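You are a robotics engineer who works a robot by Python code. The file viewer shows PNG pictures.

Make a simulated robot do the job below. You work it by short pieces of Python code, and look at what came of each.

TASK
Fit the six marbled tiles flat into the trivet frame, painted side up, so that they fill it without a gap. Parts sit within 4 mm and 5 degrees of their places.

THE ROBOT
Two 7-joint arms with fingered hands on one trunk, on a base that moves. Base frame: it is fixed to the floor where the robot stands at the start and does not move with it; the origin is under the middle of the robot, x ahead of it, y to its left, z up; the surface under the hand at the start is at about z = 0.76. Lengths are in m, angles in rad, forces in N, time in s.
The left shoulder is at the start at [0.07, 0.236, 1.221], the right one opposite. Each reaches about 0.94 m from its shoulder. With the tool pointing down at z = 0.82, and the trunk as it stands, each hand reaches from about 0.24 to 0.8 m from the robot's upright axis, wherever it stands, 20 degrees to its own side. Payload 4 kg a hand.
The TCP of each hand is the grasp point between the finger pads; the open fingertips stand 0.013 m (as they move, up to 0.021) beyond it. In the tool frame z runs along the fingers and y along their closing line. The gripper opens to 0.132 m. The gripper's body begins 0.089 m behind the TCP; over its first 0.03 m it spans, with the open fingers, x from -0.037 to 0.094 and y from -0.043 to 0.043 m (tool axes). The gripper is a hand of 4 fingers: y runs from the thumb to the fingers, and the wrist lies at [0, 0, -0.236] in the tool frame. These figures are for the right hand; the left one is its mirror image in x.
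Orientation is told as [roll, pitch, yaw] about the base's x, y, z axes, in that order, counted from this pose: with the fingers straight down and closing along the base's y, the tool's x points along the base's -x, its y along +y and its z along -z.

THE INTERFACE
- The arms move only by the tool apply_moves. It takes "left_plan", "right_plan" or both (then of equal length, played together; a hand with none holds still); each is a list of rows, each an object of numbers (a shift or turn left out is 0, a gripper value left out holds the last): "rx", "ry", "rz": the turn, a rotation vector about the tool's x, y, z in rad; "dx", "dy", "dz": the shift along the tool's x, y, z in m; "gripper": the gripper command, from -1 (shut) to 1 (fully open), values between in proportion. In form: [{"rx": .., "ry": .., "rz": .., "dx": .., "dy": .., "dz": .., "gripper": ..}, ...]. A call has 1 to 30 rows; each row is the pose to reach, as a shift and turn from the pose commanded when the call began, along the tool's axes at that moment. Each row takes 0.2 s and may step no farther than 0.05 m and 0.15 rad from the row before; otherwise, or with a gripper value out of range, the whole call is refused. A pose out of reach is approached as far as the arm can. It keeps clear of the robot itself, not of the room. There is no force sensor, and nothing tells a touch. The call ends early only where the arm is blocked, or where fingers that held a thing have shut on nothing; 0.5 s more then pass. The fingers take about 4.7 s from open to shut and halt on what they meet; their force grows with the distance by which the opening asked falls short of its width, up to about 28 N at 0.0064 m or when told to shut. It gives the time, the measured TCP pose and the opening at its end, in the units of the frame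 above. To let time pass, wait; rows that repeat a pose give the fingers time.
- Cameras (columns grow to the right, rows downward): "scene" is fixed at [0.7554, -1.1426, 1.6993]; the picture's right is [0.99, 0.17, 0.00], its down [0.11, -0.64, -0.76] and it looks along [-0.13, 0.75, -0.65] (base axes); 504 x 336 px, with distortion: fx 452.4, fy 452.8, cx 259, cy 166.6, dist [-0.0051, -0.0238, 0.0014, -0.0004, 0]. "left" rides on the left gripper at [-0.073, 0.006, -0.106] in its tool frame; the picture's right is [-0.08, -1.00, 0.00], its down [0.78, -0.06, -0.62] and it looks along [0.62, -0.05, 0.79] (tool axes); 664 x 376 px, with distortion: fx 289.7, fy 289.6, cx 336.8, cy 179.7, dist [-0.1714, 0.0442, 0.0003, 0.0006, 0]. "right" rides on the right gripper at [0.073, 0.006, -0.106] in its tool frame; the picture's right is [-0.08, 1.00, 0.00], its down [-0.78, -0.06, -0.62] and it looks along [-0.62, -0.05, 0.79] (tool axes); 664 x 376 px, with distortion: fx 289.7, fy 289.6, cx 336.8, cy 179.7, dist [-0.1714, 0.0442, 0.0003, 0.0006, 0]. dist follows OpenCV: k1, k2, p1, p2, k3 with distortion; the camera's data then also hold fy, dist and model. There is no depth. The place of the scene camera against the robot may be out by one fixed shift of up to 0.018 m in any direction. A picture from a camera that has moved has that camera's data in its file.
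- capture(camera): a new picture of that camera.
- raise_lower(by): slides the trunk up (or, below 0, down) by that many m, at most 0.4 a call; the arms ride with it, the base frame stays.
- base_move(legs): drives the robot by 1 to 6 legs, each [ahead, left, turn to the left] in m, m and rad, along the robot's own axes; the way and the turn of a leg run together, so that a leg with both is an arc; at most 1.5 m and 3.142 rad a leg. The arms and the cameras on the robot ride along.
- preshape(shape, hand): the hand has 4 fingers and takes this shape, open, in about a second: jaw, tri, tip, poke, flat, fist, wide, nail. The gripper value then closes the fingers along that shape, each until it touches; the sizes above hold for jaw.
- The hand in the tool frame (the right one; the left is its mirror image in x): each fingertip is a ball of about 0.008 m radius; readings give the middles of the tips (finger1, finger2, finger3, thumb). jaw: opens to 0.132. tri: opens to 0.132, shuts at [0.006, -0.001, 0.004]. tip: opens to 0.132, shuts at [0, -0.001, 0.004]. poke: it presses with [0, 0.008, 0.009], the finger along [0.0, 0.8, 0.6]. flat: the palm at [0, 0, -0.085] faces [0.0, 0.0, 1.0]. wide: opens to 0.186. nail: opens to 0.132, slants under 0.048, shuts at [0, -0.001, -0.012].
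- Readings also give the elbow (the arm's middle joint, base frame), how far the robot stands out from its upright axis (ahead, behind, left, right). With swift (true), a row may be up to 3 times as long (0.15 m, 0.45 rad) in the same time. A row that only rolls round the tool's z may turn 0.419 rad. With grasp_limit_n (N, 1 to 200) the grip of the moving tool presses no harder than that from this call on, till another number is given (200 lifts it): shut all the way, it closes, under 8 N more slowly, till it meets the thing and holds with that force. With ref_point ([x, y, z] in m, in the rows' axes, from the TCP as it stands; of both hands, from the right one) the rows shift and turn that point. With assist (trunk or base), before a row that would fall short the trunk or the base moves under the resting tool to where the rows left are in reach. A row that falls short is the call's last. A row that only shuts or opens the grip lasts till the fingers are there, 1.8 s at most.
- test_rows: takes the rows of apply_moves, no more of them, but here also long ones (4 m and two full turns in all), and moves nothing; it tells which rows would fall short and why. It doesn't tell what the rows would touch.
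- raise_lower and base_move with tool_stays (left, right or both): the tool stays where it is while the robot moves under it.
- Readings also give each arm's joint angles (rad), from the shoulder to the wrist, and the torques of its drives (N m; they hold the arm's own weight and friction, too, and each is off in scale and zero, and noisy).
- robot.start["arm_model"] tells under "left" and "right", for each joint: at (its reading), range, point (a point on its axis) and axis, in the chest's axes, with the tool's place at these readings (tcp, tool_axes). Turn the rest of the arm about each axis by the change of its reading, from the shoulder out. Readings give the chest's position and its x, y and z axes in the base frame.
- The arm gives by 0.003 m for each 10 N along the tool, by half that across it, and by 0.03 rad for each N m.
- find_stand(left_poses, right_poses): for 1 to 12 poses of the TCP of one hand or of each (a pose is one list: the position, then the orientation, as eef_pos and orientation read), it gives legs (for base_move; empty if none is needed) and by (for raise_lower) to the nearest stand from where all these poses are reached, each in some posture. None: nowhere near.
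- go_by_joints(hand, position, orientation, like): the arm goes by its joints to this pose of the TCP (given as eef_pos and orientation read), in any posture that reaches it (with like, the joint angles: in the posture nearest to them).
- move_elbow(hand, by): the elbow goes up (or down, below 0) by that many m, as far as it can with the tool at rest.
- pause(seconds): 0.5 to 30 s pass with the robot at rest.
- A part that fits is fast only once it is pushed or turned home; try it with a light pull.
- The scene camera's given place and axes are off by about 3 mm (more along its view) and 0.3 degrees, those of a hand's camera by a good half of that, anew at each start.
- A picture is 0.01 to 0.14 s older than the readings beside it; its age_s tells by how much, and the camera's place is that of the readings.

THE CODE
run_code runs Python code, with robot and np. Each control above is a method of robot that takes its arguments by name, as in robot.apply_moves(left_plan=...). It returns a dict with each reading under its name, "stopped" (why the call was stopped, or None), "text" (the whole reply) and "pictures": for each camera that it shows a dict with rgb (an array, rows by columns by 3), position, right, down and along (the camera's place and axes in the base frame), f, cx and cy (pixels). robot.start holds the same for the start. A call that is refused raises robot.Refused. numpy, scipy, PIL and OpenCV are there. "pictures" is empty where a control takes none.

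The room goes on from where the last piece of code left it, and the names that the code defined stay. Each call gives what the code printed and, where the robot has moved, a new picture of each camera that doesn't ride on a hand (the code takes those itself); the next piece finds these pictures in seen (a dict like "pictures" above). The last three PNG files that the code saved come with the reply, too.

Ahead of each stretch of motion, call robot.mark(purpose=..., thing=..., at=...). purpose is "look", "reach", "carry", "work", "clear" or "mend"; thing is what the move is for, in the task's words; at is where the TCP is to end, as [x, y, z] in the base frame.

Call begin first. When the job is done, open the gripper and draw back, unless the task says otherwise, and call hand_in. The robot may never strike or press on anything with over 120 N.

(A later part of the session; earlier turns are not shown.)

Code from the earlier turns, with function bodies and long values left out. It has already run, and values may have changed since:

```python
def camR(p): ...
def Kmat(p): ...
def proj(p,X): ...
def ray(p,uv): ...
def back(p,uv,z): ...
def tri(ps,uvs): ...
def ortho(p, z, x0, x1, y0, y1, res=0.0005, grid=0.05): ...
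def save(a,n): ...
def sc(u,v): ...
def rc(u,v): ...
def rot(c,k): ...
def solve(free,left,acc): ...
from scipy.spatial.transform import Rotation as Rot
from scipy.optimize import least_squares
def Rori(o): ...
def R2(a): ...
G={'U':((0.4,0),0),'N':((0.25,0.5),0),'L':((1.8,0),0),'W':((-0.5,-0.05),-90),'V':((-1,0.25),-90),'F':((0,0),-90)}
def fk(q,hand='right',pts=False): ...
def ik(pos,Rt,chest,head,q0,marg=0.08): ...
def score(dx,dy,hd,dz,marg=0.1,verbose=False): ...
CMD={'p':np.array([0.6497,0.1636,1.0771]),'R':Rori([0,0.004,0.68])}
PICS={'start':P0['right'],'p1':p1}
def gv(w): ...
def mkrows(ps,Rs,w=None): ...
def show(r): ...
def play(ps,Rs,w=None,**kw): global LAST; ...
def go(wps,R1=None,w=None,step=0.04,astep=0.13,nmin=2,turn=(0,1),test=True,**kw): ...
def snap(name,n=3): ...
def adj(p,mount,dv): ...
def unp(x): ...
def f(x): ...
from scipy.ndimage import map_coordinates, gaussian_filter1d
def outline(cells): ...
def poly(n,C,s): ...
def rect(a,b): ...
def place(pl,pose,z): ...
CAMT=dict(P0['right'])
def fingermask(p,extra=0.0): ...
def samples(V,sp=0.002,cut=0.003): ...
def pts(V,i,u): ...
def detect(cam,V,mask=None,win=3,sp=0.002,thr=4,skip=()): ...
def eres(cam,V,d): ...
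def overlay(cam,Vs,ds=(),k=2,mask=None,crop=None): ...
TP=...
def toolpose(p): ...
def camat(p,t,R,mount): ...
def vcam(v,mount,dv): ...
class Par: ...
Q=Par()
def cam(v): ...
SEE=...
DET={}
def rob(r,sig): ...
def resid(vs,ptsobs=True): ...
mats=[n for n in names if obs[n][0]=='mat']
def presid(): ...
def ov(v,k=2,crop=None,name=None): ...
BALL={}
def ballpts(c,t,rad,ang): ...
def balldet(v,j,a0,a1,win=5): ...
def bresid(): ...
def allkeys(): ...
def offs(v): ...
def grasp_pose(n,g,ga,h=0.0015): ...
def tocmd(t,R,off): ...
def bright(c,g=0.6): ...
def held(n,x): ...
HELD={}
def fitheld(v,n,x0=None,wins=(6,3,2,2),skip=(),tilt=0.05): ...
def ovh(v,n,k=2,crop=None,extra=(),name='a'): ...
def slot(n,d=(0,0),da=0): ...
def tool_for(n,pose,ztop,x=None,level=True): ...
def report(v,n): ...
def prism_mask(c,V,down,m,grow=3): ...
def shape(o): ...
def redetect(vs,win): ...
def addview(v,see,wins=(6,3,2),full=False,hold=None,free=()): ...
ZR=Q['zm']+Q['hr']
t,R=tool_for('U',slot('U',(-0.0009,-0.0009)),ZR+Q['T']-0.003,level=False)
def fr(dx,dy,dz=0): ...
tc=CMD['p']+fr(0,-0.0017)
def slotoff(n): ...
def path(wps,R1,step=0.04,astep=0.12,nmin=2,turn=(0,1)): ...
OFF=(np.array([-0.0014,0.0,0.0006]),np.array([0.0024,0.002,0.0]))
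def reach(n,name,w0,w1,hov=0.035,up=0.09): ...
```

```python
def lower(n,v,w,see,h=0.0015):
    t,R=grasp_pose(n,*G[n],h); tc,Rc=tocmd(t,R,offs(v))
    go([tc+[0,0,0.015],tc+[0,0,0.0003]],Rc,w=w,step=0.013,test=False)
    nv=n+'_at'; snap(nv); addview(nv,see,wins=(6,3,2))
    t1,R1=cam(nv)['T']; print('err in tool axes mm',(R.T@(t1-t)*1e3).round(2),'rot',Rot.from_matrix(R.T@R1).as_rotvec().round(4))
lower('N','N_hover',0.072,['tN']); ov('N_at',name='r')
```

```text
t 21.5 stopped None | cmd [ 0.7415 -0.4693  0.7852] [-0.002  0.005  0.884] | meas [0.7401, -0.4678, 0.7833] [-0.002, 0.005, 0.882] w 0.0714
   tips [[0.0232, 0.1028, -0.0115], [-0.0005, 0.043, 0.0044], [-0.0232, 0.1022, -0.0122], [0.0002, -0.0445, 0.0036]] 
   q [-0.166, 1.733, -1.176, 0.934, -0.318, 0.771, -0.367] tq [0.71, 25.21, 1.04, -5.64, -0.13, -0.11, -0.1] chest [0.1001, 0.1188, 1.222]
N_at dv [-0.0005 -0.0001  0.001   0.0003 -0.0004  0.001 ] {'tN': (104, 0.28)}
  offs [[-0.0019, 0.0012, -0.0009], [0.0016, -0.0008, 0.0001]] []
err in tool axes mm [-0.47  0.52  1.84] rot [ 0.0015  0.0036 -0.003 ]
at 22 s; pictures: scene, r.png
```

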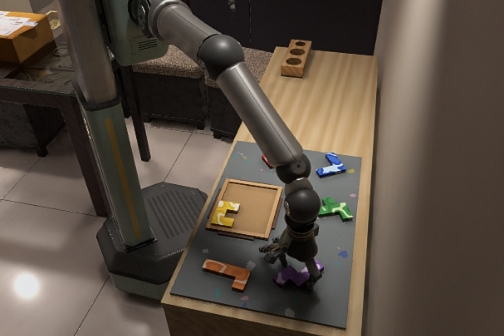

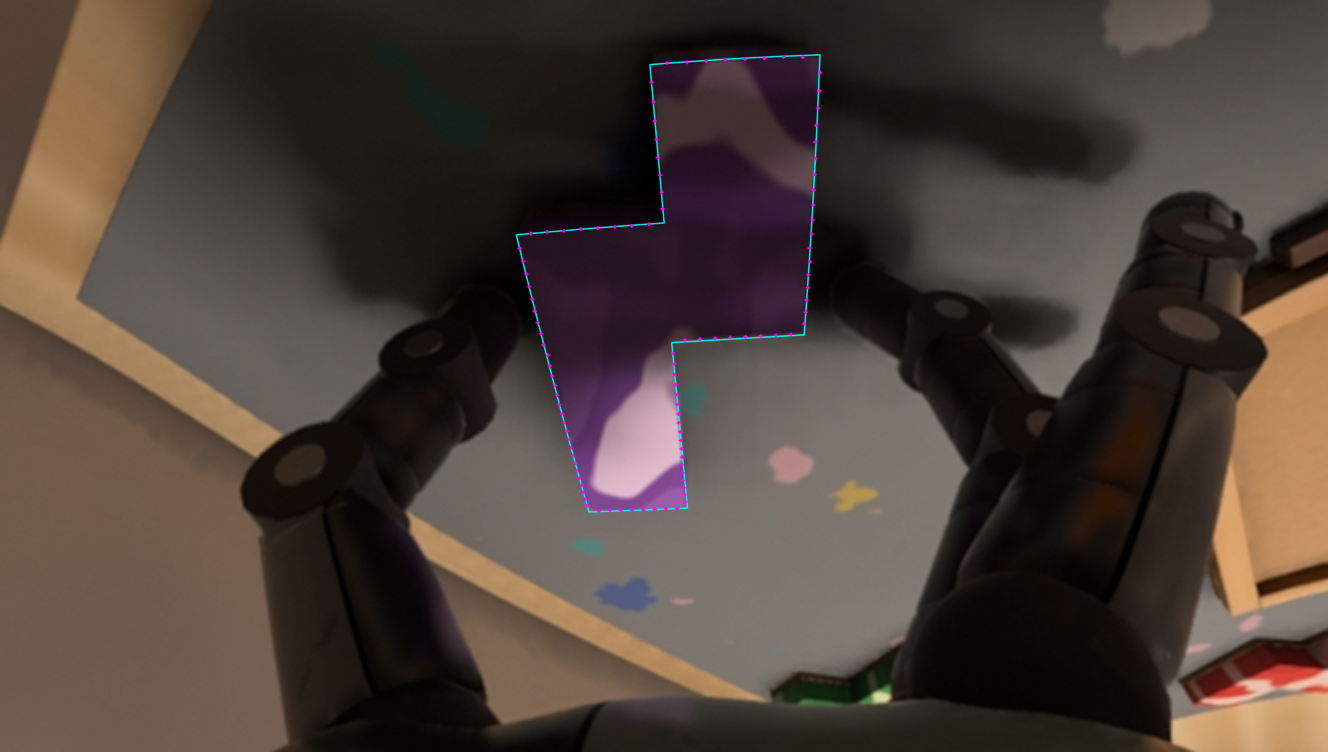

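```python
def grip(n,w,h=0.0015,extra=0.0003,force=14):
    t,R=grasp_pose(n,*G[n],h); tc,Rc=tocmd(t,R,offs(n+'_at'))
    d=tc-CMD['p']
    if abs(d[2])<0.0005 and np.linalg.norm(d)<0.0013: play([CMD['p']],[CMD['R']],w=0.0,grasp_limit_n=force)
    else:
        tc=tc+[0,0,extra if d[2]>0 else 0]; play([tc,tc],[CMD['R']]*2,w=[w,0.0],grasp_limit_n=force)
    v=n+'_grip'; snap(v); x=fitheld(v,n)
    c=adj(CAMT,Q['mount'],np.zeros(6)); c['rgb']=PICS[v]['rgb']; save(overlay(bright(c),[held(n,x)],[DET[v,'held']]),'r.png')
grip('N',0.067)
```

```text
t 24.0 stopped None | cmd [ 0.7417 -0.47    0.7873] [-0.002  0.005  0.884] | meas [0.7394, -0.4685, 0.7856] [-0.001, 0.002, 0.886] w 0.0533
   tips [[0.0236, 0.0793, 0.0024], [-0.0002, 0.0342, 0.0048], [-0.0225, 0.0853, 0.0016], [-0.0005, -0.0366, 0.0046]] 
   q [-0.154, 1.74, -1.194, 0.941, -0.307, 0.771, -0.361] tq [1.45, 25.8, 0.92, -5.42, 0.04, -0.04, 0.01] chest [0.1001, 0.1188, 1.222]
held N [-0.0005 -0.0009  0.0017 -0.0049  0.001   0.0044] sd [0.0001 0.0001 0.0002 0.0095 0.0034 0.0014] res 0.27 135
at 24 s; pictures: scene, r.png
```

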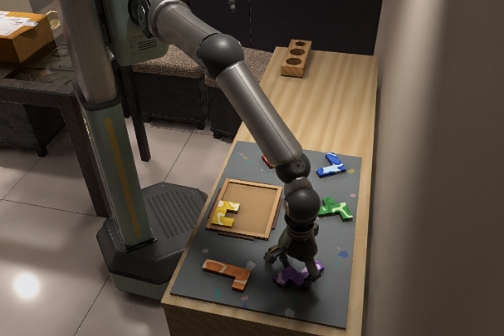

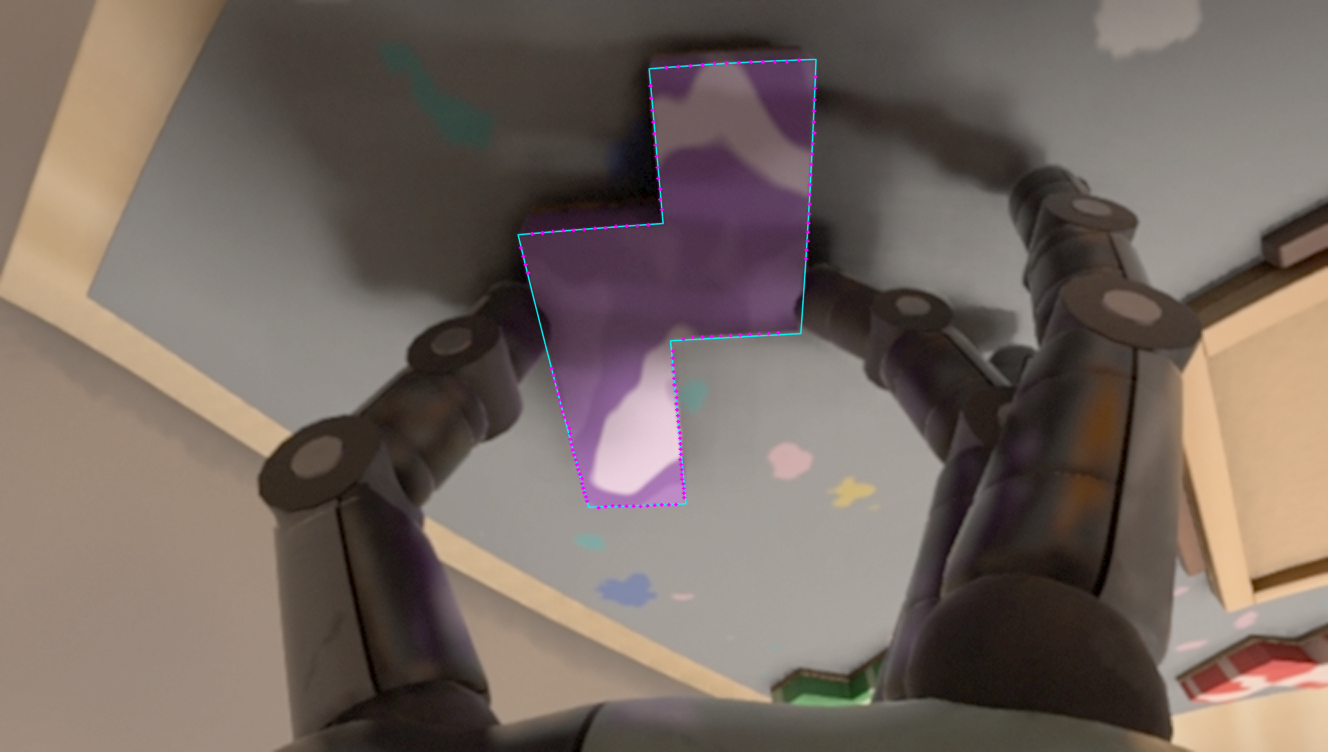

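```python
def ZT(): return Q['zm']+Q['hf']+Q['T']
def carry(n,name,d,clear=0.007,up=0.06,via=None):
    t,R=tool_for(n,slot(n,d),ZT()+Q['T']+clear,level=False); tc,Rc=tocmd(t,R,OFF)
    robot.mark(purpose='carry',thing=name,at=(t-[0,0,clear+0.011]).tolist())
    ps,Rs=path([CMD['p']+[0,0,up*0.6],CMD['p']+[0,0,up],tc+[0,0,0.03],tc],Rc,step=0.04,astep=0.135,turn=(0.15,0.93))
    tt=robot.test_rows(right_plan=mkrows(ps,Rs)); print(len(ps),tt['text'])
    assert 'every row is in reach' in tt['text']
    return play(ps,Rs)
def look(v,n,see,free=()):
    snap(v); addview(v,see,hold=n,free=free); report(v,n); ovh(v,n,name='a')
OFF=(np.array([-0.0012,0.0,0.0003]),np.array([0.0024,0.001,0.0]))
r=carry('N','purple tile',(0.0,-0.0005))
look('N_over','N',['fi','fo','pU'])
```

```text
11 every row is in reach
right fingertips at the last pose, as now bent (base frame): [[0.556, -0.24, 0.809], [0.577, -0.286, 0.807], [0.602, -0.237, 0.811], [0.573, -0.357, 0.808]]
t 26.5 stopped None | cmd [ 0.5771 -0.321   0.8132] [-0.002 -0.001 -0.049] | meas [0.574, -0.3188, 0.812] [-0.002, -0.004, -0.048] w 0.0533
   tips [[0.0231, 0.0779, 0.0036], [-0.0002, 0.0342, 0.0048], [-0.0225, 0.0867, 0.0004], [-0.0005, -0.0366, 0.0046]] 
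   q [0.36, 2.178, -1.604, 1.983, -0.333, 0.175, 0.648] tq [-2.64, 18.45, 2.42, -1.85, -0.13, 0.05, -0.12] chest [0.0995, 0.1191, 1.222]
held N [-0.0007 -0.0009  0.0026 -0.0115 -0.0097  0.0066] sd [0.0002 0.0001 0.0003 0.0093 0.004  0.0015] res 0.41 136
N_over dv [ 0.      0.0002  0.0009  0.      0.0007 -0.0007] {'fi': (36, 0.11), 'fo': (71, 0.16), 'pU': (41, 0.29)}
  offs [[-0.0031, 0.0018, 0.0001], [0.0007, -0.0021, 0.0003]] []
tile off slot (frame axes, mm) [-1.86  1.11] angle deg -0.11 bottom over rim mm [13.5 13.9 13.6 14.7 15.  14.2 14.5 13.8]
  tip bottoms over rim [20.1 19.1 23.5 18.1]
at 27 s; pictures: scene, r.png, a.png
```

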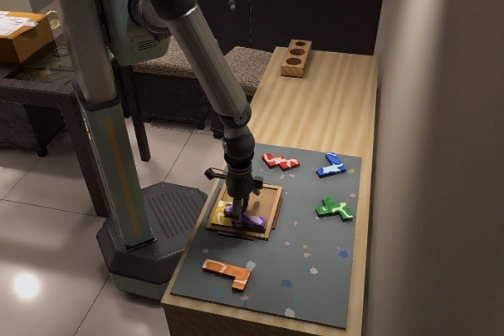

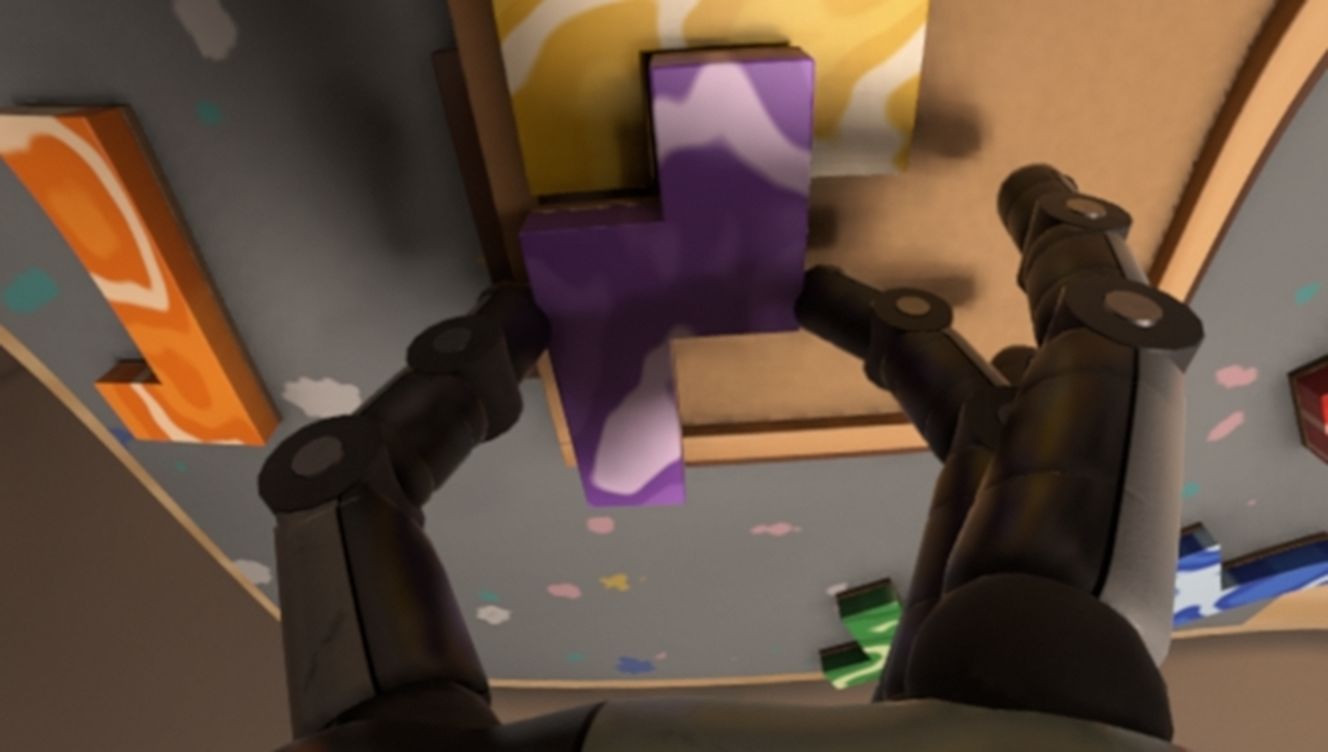

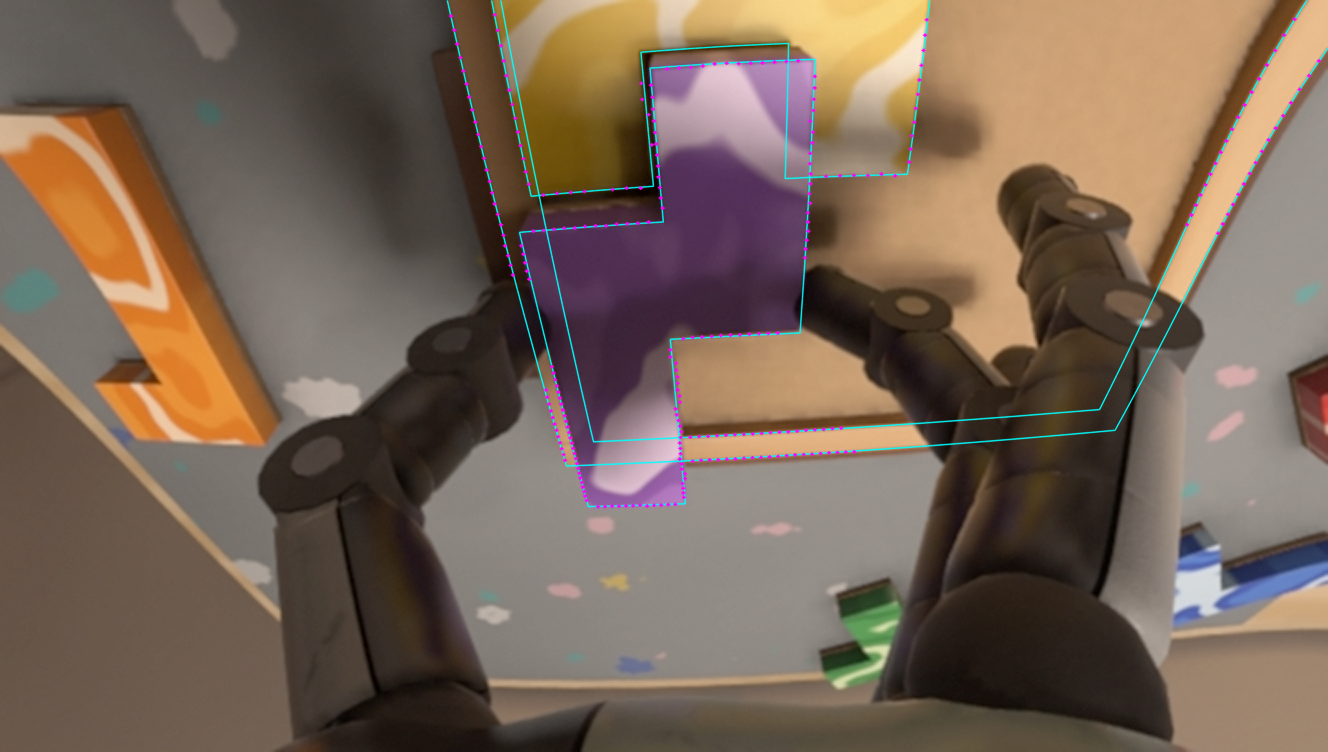

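```python
from scipy.ndimage import spline_filter
GAM=2.2; _SP={}
def detect(cam,V,mask=None,win=3,sp=0.002,thr=4,skip=()):
    i,u=samples(V,sp); uv=proj(cam,pts(V,i,u)); t=proj(cam,pts(V,i,u+1e-3))-uv
    t/=np.linalg.norm(t,axis=1)[:,None]+1e-12; nr=np.c_[-t[:,1],t[:,0]]
    H,W=cam['rgb'].shape[:2]; ok=(uv[:,0]>4)&(uv[:,0]<W-5)&(uv[:,1]>4)&(uv[:,1]<H-5)&~np.isin(i,skip)
    if mask is not None: ok[ok]&=mask[uv[ok,1].round().astype(int),uv[ok,0].round().astype(int)]==0
    i,u,uv,nr,t=i[ok],u[ok],uv[ok],nr[ok],t[ok]
    if len(i)==0: return None
    key=(id(cam['rgb']),GAM)
    if key not in _SP: _SP[key]=(cam['rgb'],[spline_filter((cam['rgb'][...,c]/255.)**GAM) for c in range(3)])
    im=_SP[key][1]; ss=np.arange(-win-2,win+2.01,0.125); prof=0
    for tt in (-1,0,1):
        Qq=uv[:,None]+nr[:,None]*ss[None,:,None]+t[:,None]*tt
        prof=prof+np.stack([map_coordinates(im[c],[Qq[...,1],Qq[...,0]],order=3,mode='mirror',prefilter=False) for c in range(3)],-1)/3
    g=np.linalg.norm(gaussian_filter1d(prof,4,axis=1,order=1),axis=2)*8
    pk=(g>=np.roll(g,1,1))&(g>=np.roll(g,-1,1))&(np.abs(ss)<=win)
    gs=np.linalg.norm(gaussian_filter1d(255*np.clip(prof,0,2)**(1/GAM),4,axis=1,order=1),axis=2)*8
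    sc_=gs*pk*np.exp(-0.5*(ss/win)**2); k=sc_.argmax(1); ok=sc_.max(1)>thr
    if not ok.any(): return None
    return dict(i=i[ok],u=u[ok],uv=(uv+nr*ss[k][:,None])[ok],n=nr[ok])
for GAM in (1.0,1.6,2.2,2.8):
    print('GAM',GAM)
    for v,n in (('U_grip','U'),('U_in','U'),('N_grip','N'),('N_over','N')):
        c=adj(CAMT,Q['mount'],np.zeros(6)); c['rgb']=PICS[v]['rgb']; x=PICS[v]['held']; d=detect(c,held(n,x),fingermask(PICS[v],.001),2,thr=2.5); s0=Q['s']
        def f(y):
            Q.v['s']=y[6:7].copy(); return rob(eres(c,held(n,y[:6]),d),0.4)
        s=least_squares(f,np.r_[x,s0],x_scale=1e-3); Q.v['s']=np.array([s0]); print('  ',v,(s.x*1e3).round(2),np.abs(s.fun).mean().round(3))
GAM=2.2
```

```text
GAM 1.0
   U_grip [ 0.5  -1.4   1.85 -4.08  3.81 -7.16  0.26] 0.486
   U_in [ 0.64 -1.27  1.62 -2.4  -5.43 -5.19  0.33] 0.491
   N_grip [-0.61 -0.87  1.86 -4.15  0.91  4.55  0.34] 0.502
   N_over [ -1.54  -0.75   4.12  13.93 -11.69   8.38   0.02] 0.635
GAM 1.6
   U_grip [ 0.77 -1.23  1.44  1.28 -3.68 -5.45  0.48] 0.384
   U_in [ 0.59 -1.26  1.68  0.22 -7.18 -3.94  0.34] 0.495
   N_grip [-0.56 -0.84  1.9   5.98  1.25  5.23  0.42] 0.519
   N_over [ -1.12  -0.86   3.35   1.85 -13.08   9.78   0.26] 0.615
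GAM 2.2
   U_grip [ 0.86 -1.18  1.3   2.58 -7.11 -5.08  0.58] 0.329
   U_in [ 0.57 -1.24  1.71  2.05 -8.28 -3.14  0.37] 0.544
   N_grip [-0.54 -0.84  1.84  5.95  0.8   5.29  0.49] 0.554
   N_over [ -1.06  -0.88   3.18   1.13 -13.01  11.05   0.32] 0.602
GAM 2.8
   U_grip [ 0.89 -1.18  1.26  1.76 -9.53 -5.27  0.65] 0.339
   U_in [ 0.64 -1.23  1.63  3.03 -9.5  -2.76  0.44] 0.57
   N_grip [-0.46 -0.83  1.67  1.29  0.68  4.37  0.57] 0.601
   N_over [ -1.08  -0.89   3.16   2.89 -13.22  12.13   0.34] 0.625
at 27 s; pictures: none, as the robot has not moved
```

```python
def texshift(va,vb,ptsl,r=9):
    out=[]
    f=lambda v:(lambda im:np.log(im[...,1]+2)-np.log(im.sum(2)+6))(PICS[v]['rgb'].astype(float))
    a,b=f(va),f(vb); yy,xx=np.mgrid[-r:r+1,-r:r+1]
    for u,v in ptsl:
        Ta=map_coordinates(a,[yy+v,xx+u],order=3).ravel()
        def res(d):
            Tb=map_coordinates(b,[yy+v+d[1],xx+u+d[0]],order=3).ravel(); Am=np.c_[Tb,np.ones(Tb.size),xx.ravel(),yy.ravel()]
            return Am@np.linalg.lstsq(Am,Ta,rcond=None)[0]-Ta
        out.append(least_squares(res,[0.1,0.1],diff_step=1e-2).x.round(2).tolist())
    return out
print(texshift('N_grip','N_over',[(345,48),(358,72),(385,58),(308,240),(322,192)],7))
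Q.add('C',0.03,0.00003); Q.add('s',0.0005,0.00005)
def allkeys(): return ['zm','T','hr','hf','C','s','a','b','rw','FP','mount','rb','rt']+['t'+n for n in TP]+['p'+n for n in TP if 'p'+n in Q.v]+['v'+v for v in SEE]+mats+['b%s%d'%k for k in BALL]
SEE['N_over']=['fi','fo','pU','tL']
for win in (2,2):
    redetect(SEE,win); Q.solve(allkeys(),lambda:resid(SEE)+presid()+bresid())
for k in ['zm','T','hr','hf','C','s','a','b','rw','FP','mount']: print(k,Q.v[k].round(5),Q.sd[k].round(4))
slotoff('U'); fitheld('N_grip','N',wins=(2,2)); fitheld('N_over','N',wins=(2,2)); report('N_over','N')
fitheld('U_in3','U',wins=(2,2)); report('U_in3','U')
save(np.vstack([overlay(bright({**CAMT,'rgb':PICS[v]['rgb']}),[],[],k=5,crop=(250,10,420,260)).transpose(1,0,2) for v in ('N_grip','N_over')]).transpose(1,0,2).copy(),'a.png')
```

```text
[[-0.13, 1.29], [0.28, 0.3], [-0.36, 0.42], [0.22, 0.02], [-0.2, 0.42]]
zm [0.76928] [0.0006]
T [0.01537] [0.0003]
hr [0.01225] [0.0004]
hf [0.00494] [0.0002]
C [0.02999] [0.]
s [0.00055] [0.]
a [0.15163] [0.0002]
b [0.18149] [0.0002]
rw [0.01147] [0.]
FP [ 0.5707  -0.26112 -0.053  ] [0.0003 0.0003 0.0011]
mount [-0.00047  0.00138  0.00049  0.00068  0.00342 -0.00012] [0.0003 0.0003 0.0005 0.0007 0.0009 0.0009]
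U off slot mm [-0.8  -0.81] deg -0.13
held N [-0.0003 -0.0009  0.0015 -0.0006  0.0005  0.0036] sd [0.0001 0.0001 0.0002 0.0078 0.0035 0.0016] res 0.3 136
held N [-0.0005 -0.001   0.0021 -0.0058 -0.0081  0.0086] sd [0.0001 0.0001 0.0002 0.0086 0.0042 0.0014] res 0.31 132
tile off slot (frame axes, mm) [-1.93  1.  ] angle deg -0.25 bottom over rim mm [13.5 13.9 13.7 14.8 14.9 14.2 14.4 13.7]
  tip bottoms over rim [19.9 18.8 23.2 17.7]
held U [ 0.001  -0.0011  0.0011  0.005  -0.0206 -0.0022] sd [0.0001 0.0001 0.0002 0.0056 0.004  0.0031] res 0.23 128
tile off slot (frame axes, mm) [-1.12 -0.77] angle deg -0.11 bottom over rim mm [-4.3 -3.  -3.2 -3.9 -4.1 -3.4 -3.6 -5. ]
  tip bottoms over rim [ 3.7 -0.4  2.9  0.1]
at 27 s; pictures: a.png
```

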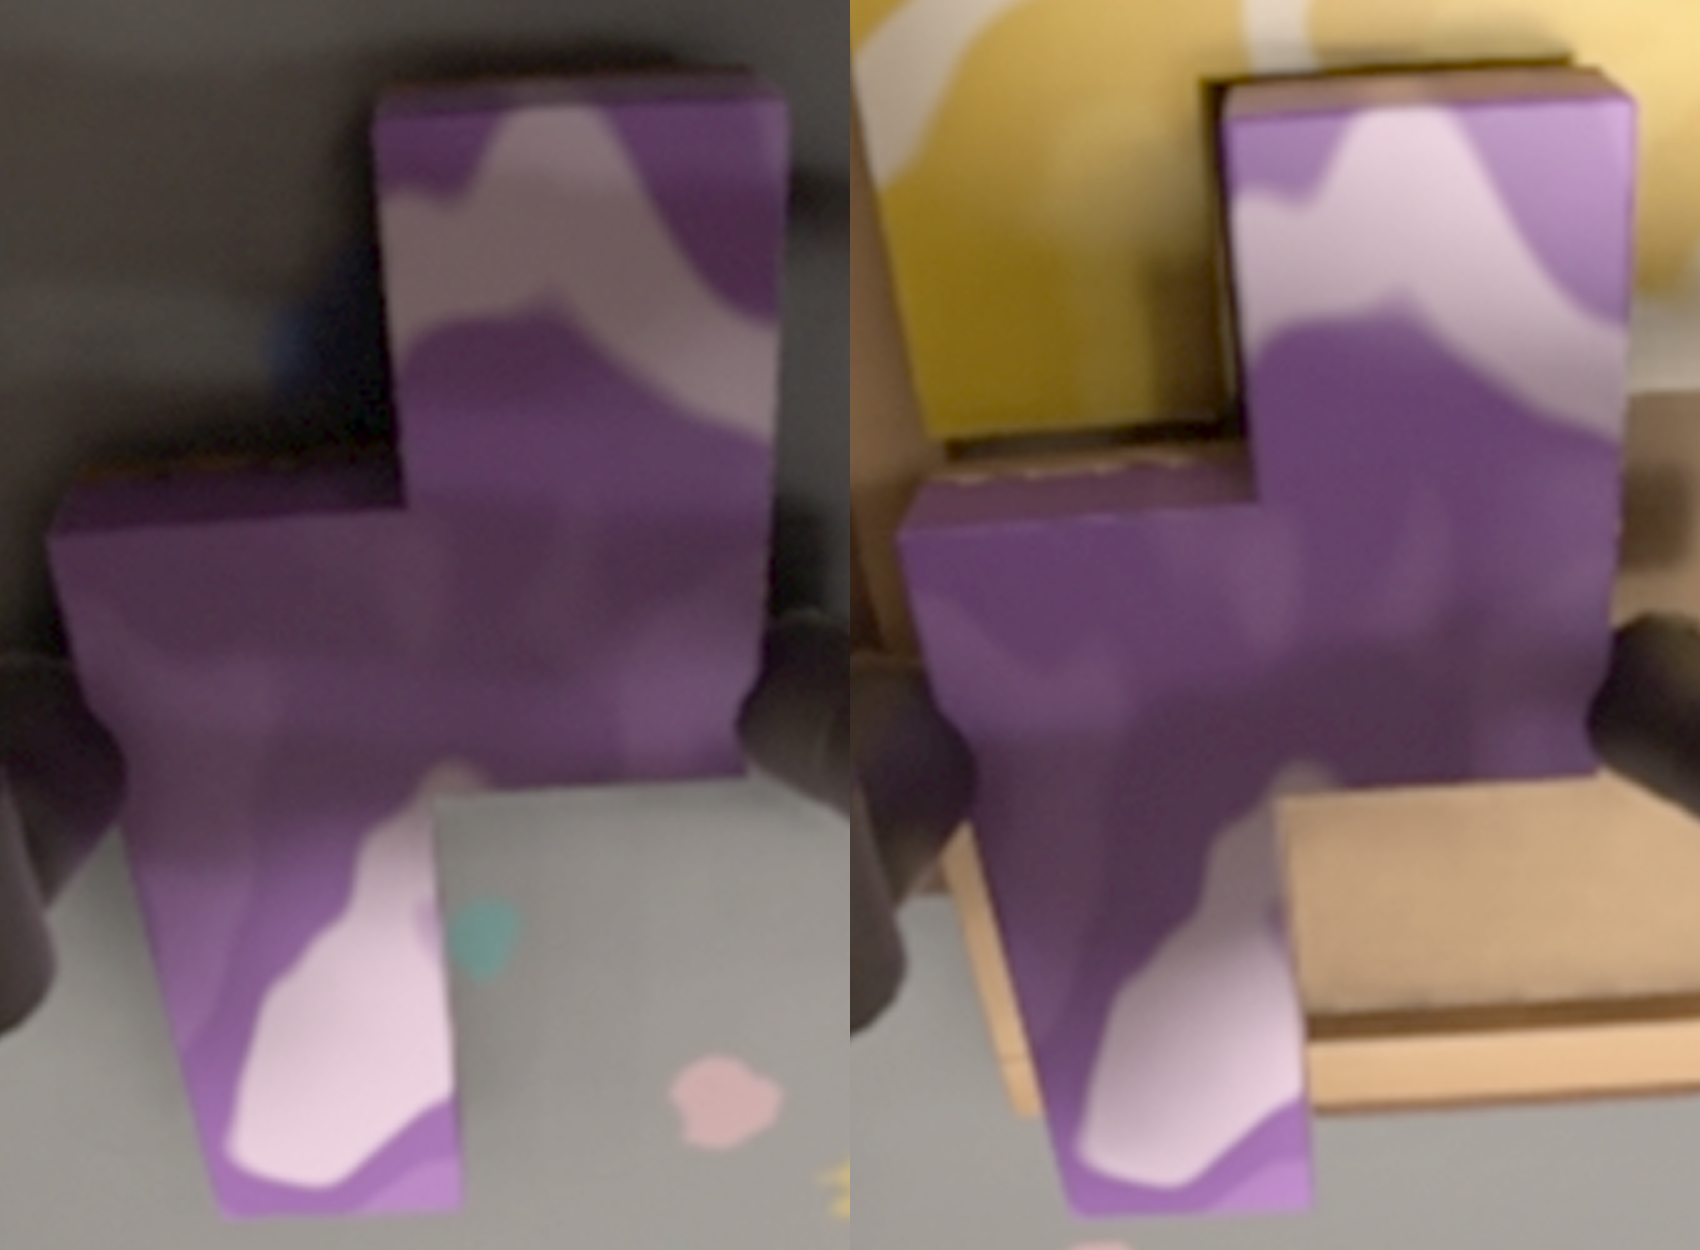

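```python
def state(v,n):
    t,R=cam(v)['T']; V=held(n,PICS[v]['held'])@R.T+t; W=place(poly(n,Q['C'],Q['s']),slot(n),0)
    D=((V-W)[:,:2]@R2(Q['FP'][2])).mean(0); a=V[:,:2]-V[:,:2].mean(0); b=W[:,:2]-W[:,:2].mean(0)
    return D,np.arctan2((b[:,0]*a[:,1]-b[:,1]*a[:,0]).sum(),(a*b).sum()),V[:,2].mean()-Q['T']-Q['zm']-Q['hr']
def nudge(v,n,d,hb,gain=1.0,nrows=2,ang=0.0):
    D,a,h=state(v,n); e=(np.array(d)-D)*gain; dz=hb-h; da=(ang-a) if abs(ang-a)>0.003 else 0
    print('nudge mm',(e*1e3).round(2),round(dz*1e3,2),'deg',np.degrees(da).round(2))
    R=Rot.from_euler('z',da).as_matrix()@CMD['R']
    fs={1:[1],2:[0.6,1],3:[0.35,0.8,1],4:[0.25,0.6,0.87,1]}[nrows]
    play([CMD['p']+fr(*e,dz*f) for f in fs],[R]*nrows)
fitheld.__defaults__=(None,(4,2,2),(),0.006)
HELD['N']=PICS['N_grip']['held']; fitheld('N_over','N')
nudge('N_over','N',(-0.0003,-0.0005),0.0100,gain=0.8)
look('N_2','N',['fi','fo','pU','tL'])
```

```text
held N [-0.0005 -0.001   0.0019 -0.0003 -0.0038  0.0083] sd [0.0001 0.0001 0.0002 0.0049 0.0032 0.0014] res 0.31 132
nudge mm [ 1.3  -1.23] -4.27 deg 0.24
t 27.9 stopped None | cmd [ 0.5783 -0.3223  0.8089] [-0.002 -0.001 -0.045] | meas [0.5741, -0.3215, 0.8077] [-0.002, -0.002, -0.046] w 0.0533
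   tips [[0.0231, 0.0779, 0.0036], [-0.0002, 0.0342, 0.0048], [-0.0225, 0.0867, 0.0004], [-0.0005, -0.0366, 0.0046]] 
   q [0.36, 2.161, -1.613, 1.965, -0.326, 0.175, 0.642] tq [-1.8, 18.22, 2.06, -1.77, 0.07, -0.08, -0.02] chest [0.0994, 0.1191, 1.222]
held N [-0.0004 -0.001   0.002  -0.001  -0.0054  0.0088] sd [0.0001 0.0001 0.0002 0.0049 0.0031 0.0014] res 0.3 134
N_2 dv [ 0.0008 -0.0001 -0.0002  0.0009 -0.0004 -0.0008] {'fi': (34, 0.05), 'fo': (69, 0.14), 'pU': (31, 0.17), 'tL': (99, 0.15)}
  offs [[-0.0036, 0.0002, -0.0014], [0.0018, -0.0016, -0.003]] []
tile off slot (frame axes, mm) [-0.96 -1.62] angle deg -0.2 bottom over rim mm [8.2 8.5 8.5 9.2 9.2 8.7 8.7 8.3]
  tip bottoms over rim [14.3 13.2 17.7 12.2]
at 28 s; pictures: scene, r.png, a.png
```

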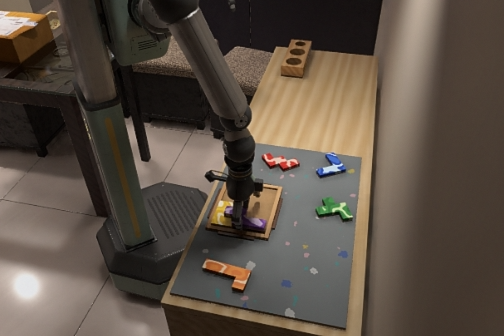

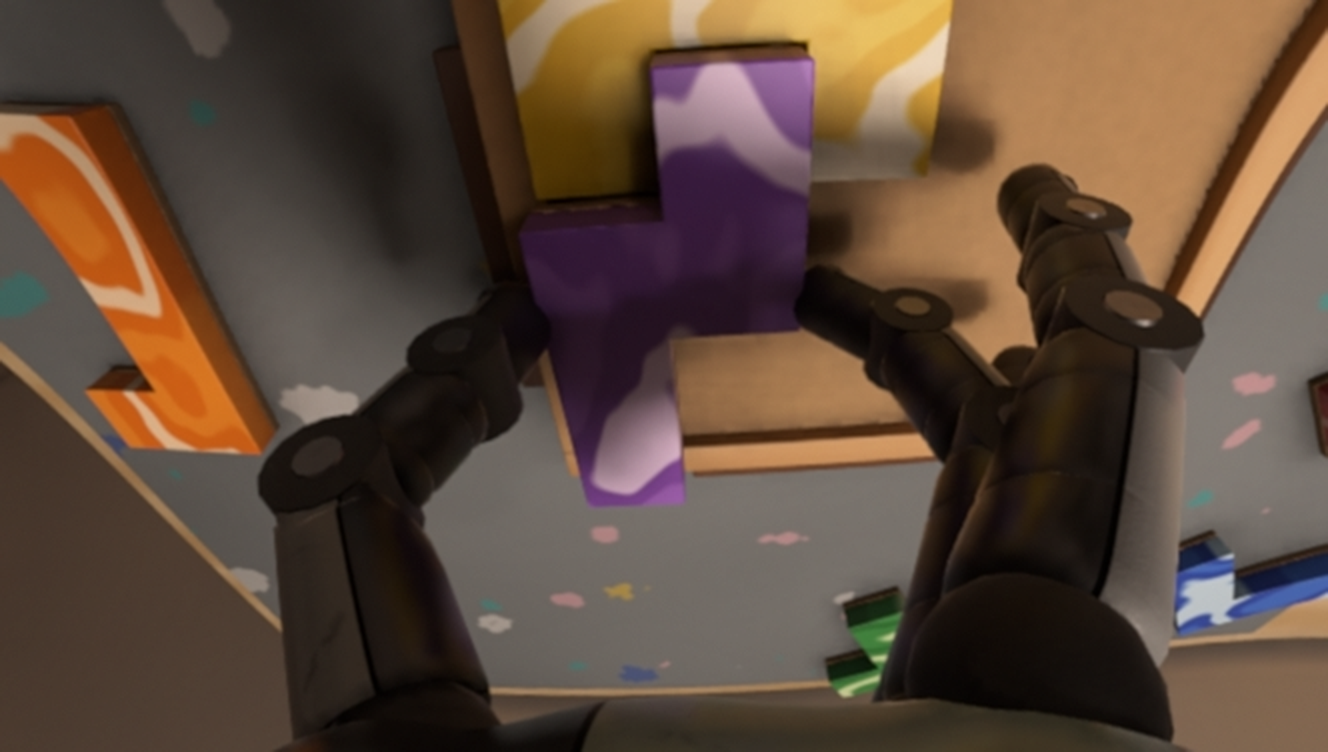

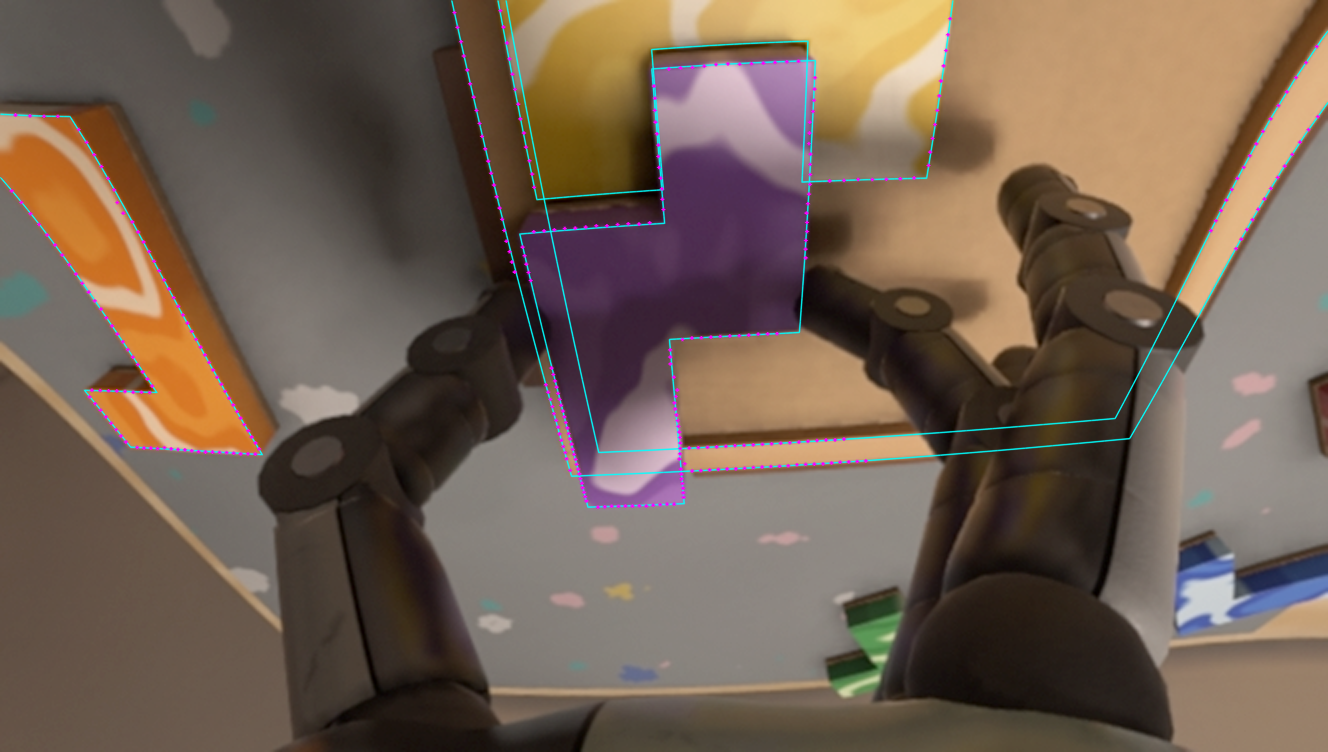

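```python
nudge('N_2','N',(-0.0003,-0.0006),0.003,gain=1.0,nrows=4)
look('N_3','N',['fi','fo','pU','tL'])
```

```text
nudge mm [0.66 1.02] -5.66 deg 0.2
t 28.9 stopped None | cmd [ 0.579  -0.3213  0.8033] [-0.002 -0.001 -0.041] | meas [0.577, -0.3202, 0.8025] [-0.002, -0.002, -0.046] w 0.0533
   tips [[0.0231, 0.0779, 0.0036], [-0.0002, 0.0342, 0.0048], [-0.0228, 0.0857, 0.0007], [-0.0005, -0.0366, 0.0046]] 
   q [0.36, 2.145, -1.611, 1.957, -0.328, 0.168, 0.646] tq [-1.49, 18.43, 2.42, -1.42, 0.11, -0.1, -0.09] chest [0.0994, 0.1191, 1.222]
held N [-0.0004 -0.001   0.002  -0.0022 -0.0054  0.0087] sd [0.0001 0.0001 0.0002 0.0048 0.003  0.0014] res 0.3 134
N_3 dv [-0.0004 -0.0003  0.0003  0.0002 -0.0003 -0.0014] {'fi': (33, 0.07), 'fo': (65, 0.12), 'pU': (40, 0.23), 'tL': (92, 0.15)}
  offs [[-0.002, 0.0006, -0.0006], [0.0017, -0.0007, -0.0068]] []
tile off slot (frame axes, mm) [ 1.2  -0.08] angle deg -0.21 bottom over rim mm [3.4 3.6 3.5 4.2 4.2 3.8 3.8 3.4]
  tip bottoms over rim [ 9.4  8.3 12.4  7.2]
at 29 s; pictures: scene, r.png, a.png
```

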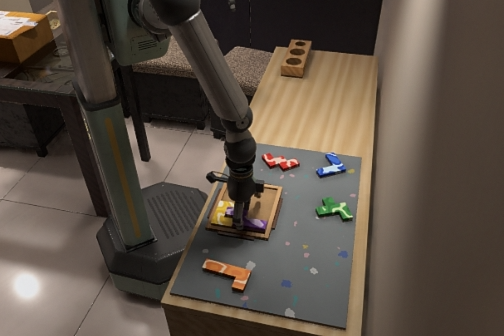

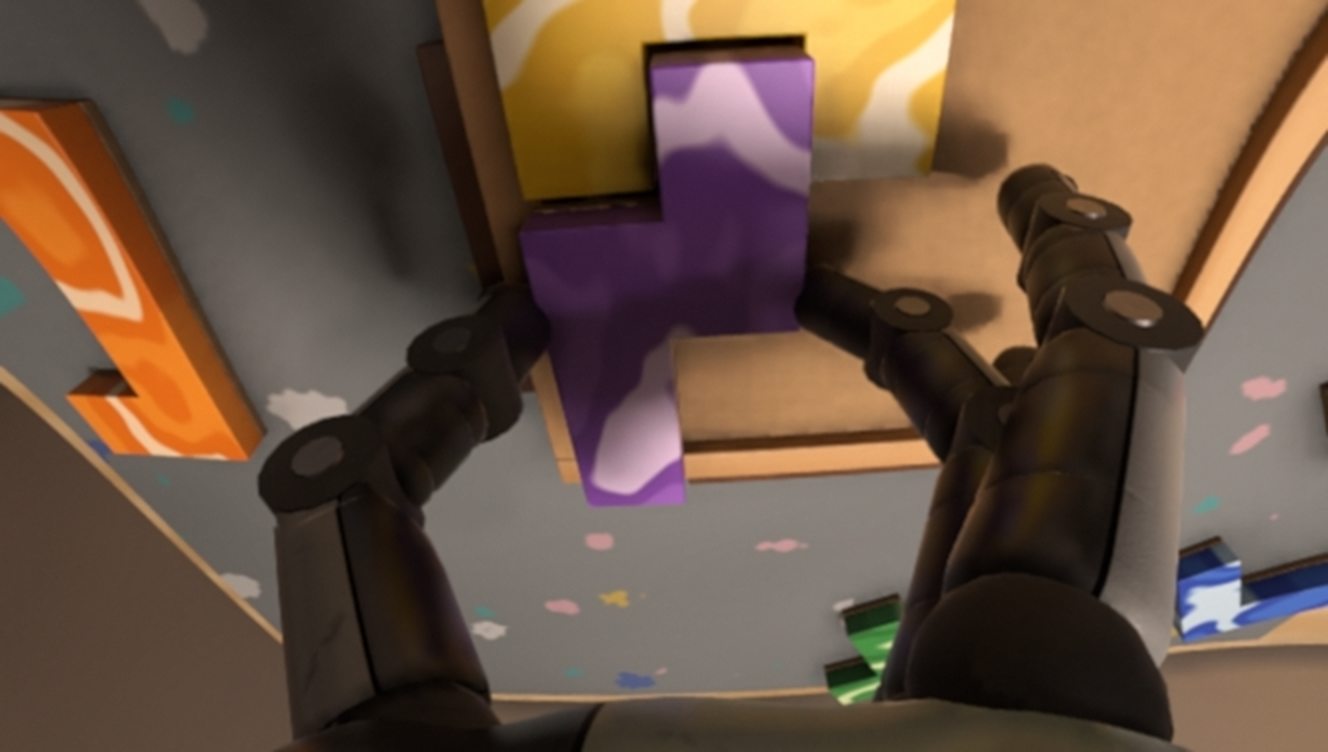

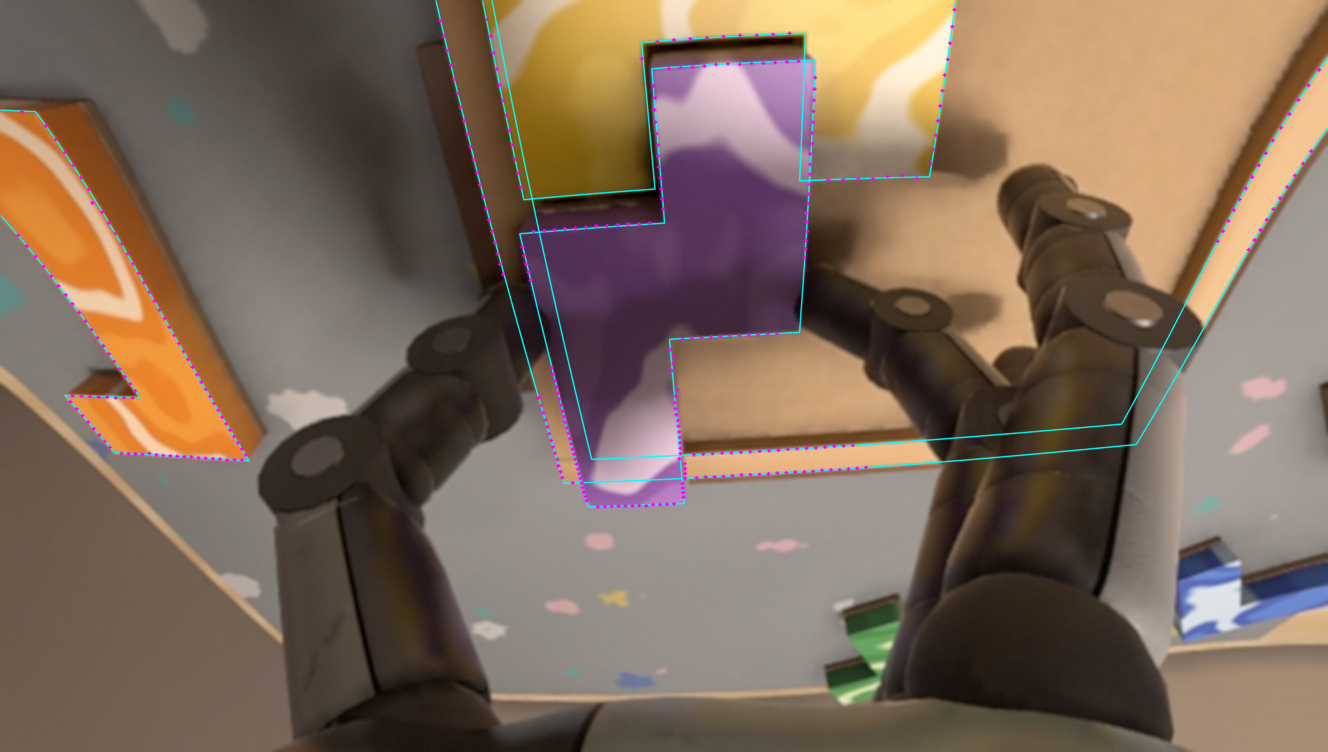

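```python
nudge('N_3','N',(-0.0008,-0.0005),-0.0026,gain=1.0,nrows=4)
look('N_4','N',['fi','fo','pU','tL'])
```

```text
nudge mm [-2.   -0.42] -6.34 deg 0.21
t 29.8 stopped None | cmd [ 0.577  -0.3216  0.7969] [-0.002 -0.001 -0.038] | meas [0.5738, -0.3215, 0.7971] [0.0, -0.001, -0.041] w 0.0532
   tips [[0.0231, 0.0779, 0.0036], [-0.0002, 0.0342, 0.0048], [-0.0228, 0.0857, 0.0007], [-0.0005, -0.0366, 0.0046]] 
   q [0.36, 2.133, -1.623, 1.95, -0.316, 0.164, 0.635] tq [-2.28, 18.82, 1.58, -2.08, -0.12, -0.21, -0.06] chest [0.0994, 0.1193, 1.222]
held N [-0.0006 -0.0009  0.0024 -0.0033 -0.0027  0.0091] sd [0.0001 0.0001 0.0002 0.0048 0.0032 0.0015] res 0.32 132
N_4 dv [ 0.001  -0.0002 -0.0006 -0.0008  0.0006 -0.    ] {'fi': (31, 0.08), 'fo': (63, 0.13), 'pU': (32, 0.18), 'tL': (90, 0.12)}
  offs [[-0.0022, -0.0003, 0.0004], [0.0022, 0.001, -0.0026]] []
tile off slot (frame axes, mm) [-0.78 -1.33] angle deg 0.21 bottom over rim mm [-2.2 -2.1 -2.2 -1.9 -1.8 -2.  -1.9 -2.1]
  tip bottoms over rim [4.2 3.  7.1 1.9]
at 30 s; pictures: scene, r.png, a.png
```

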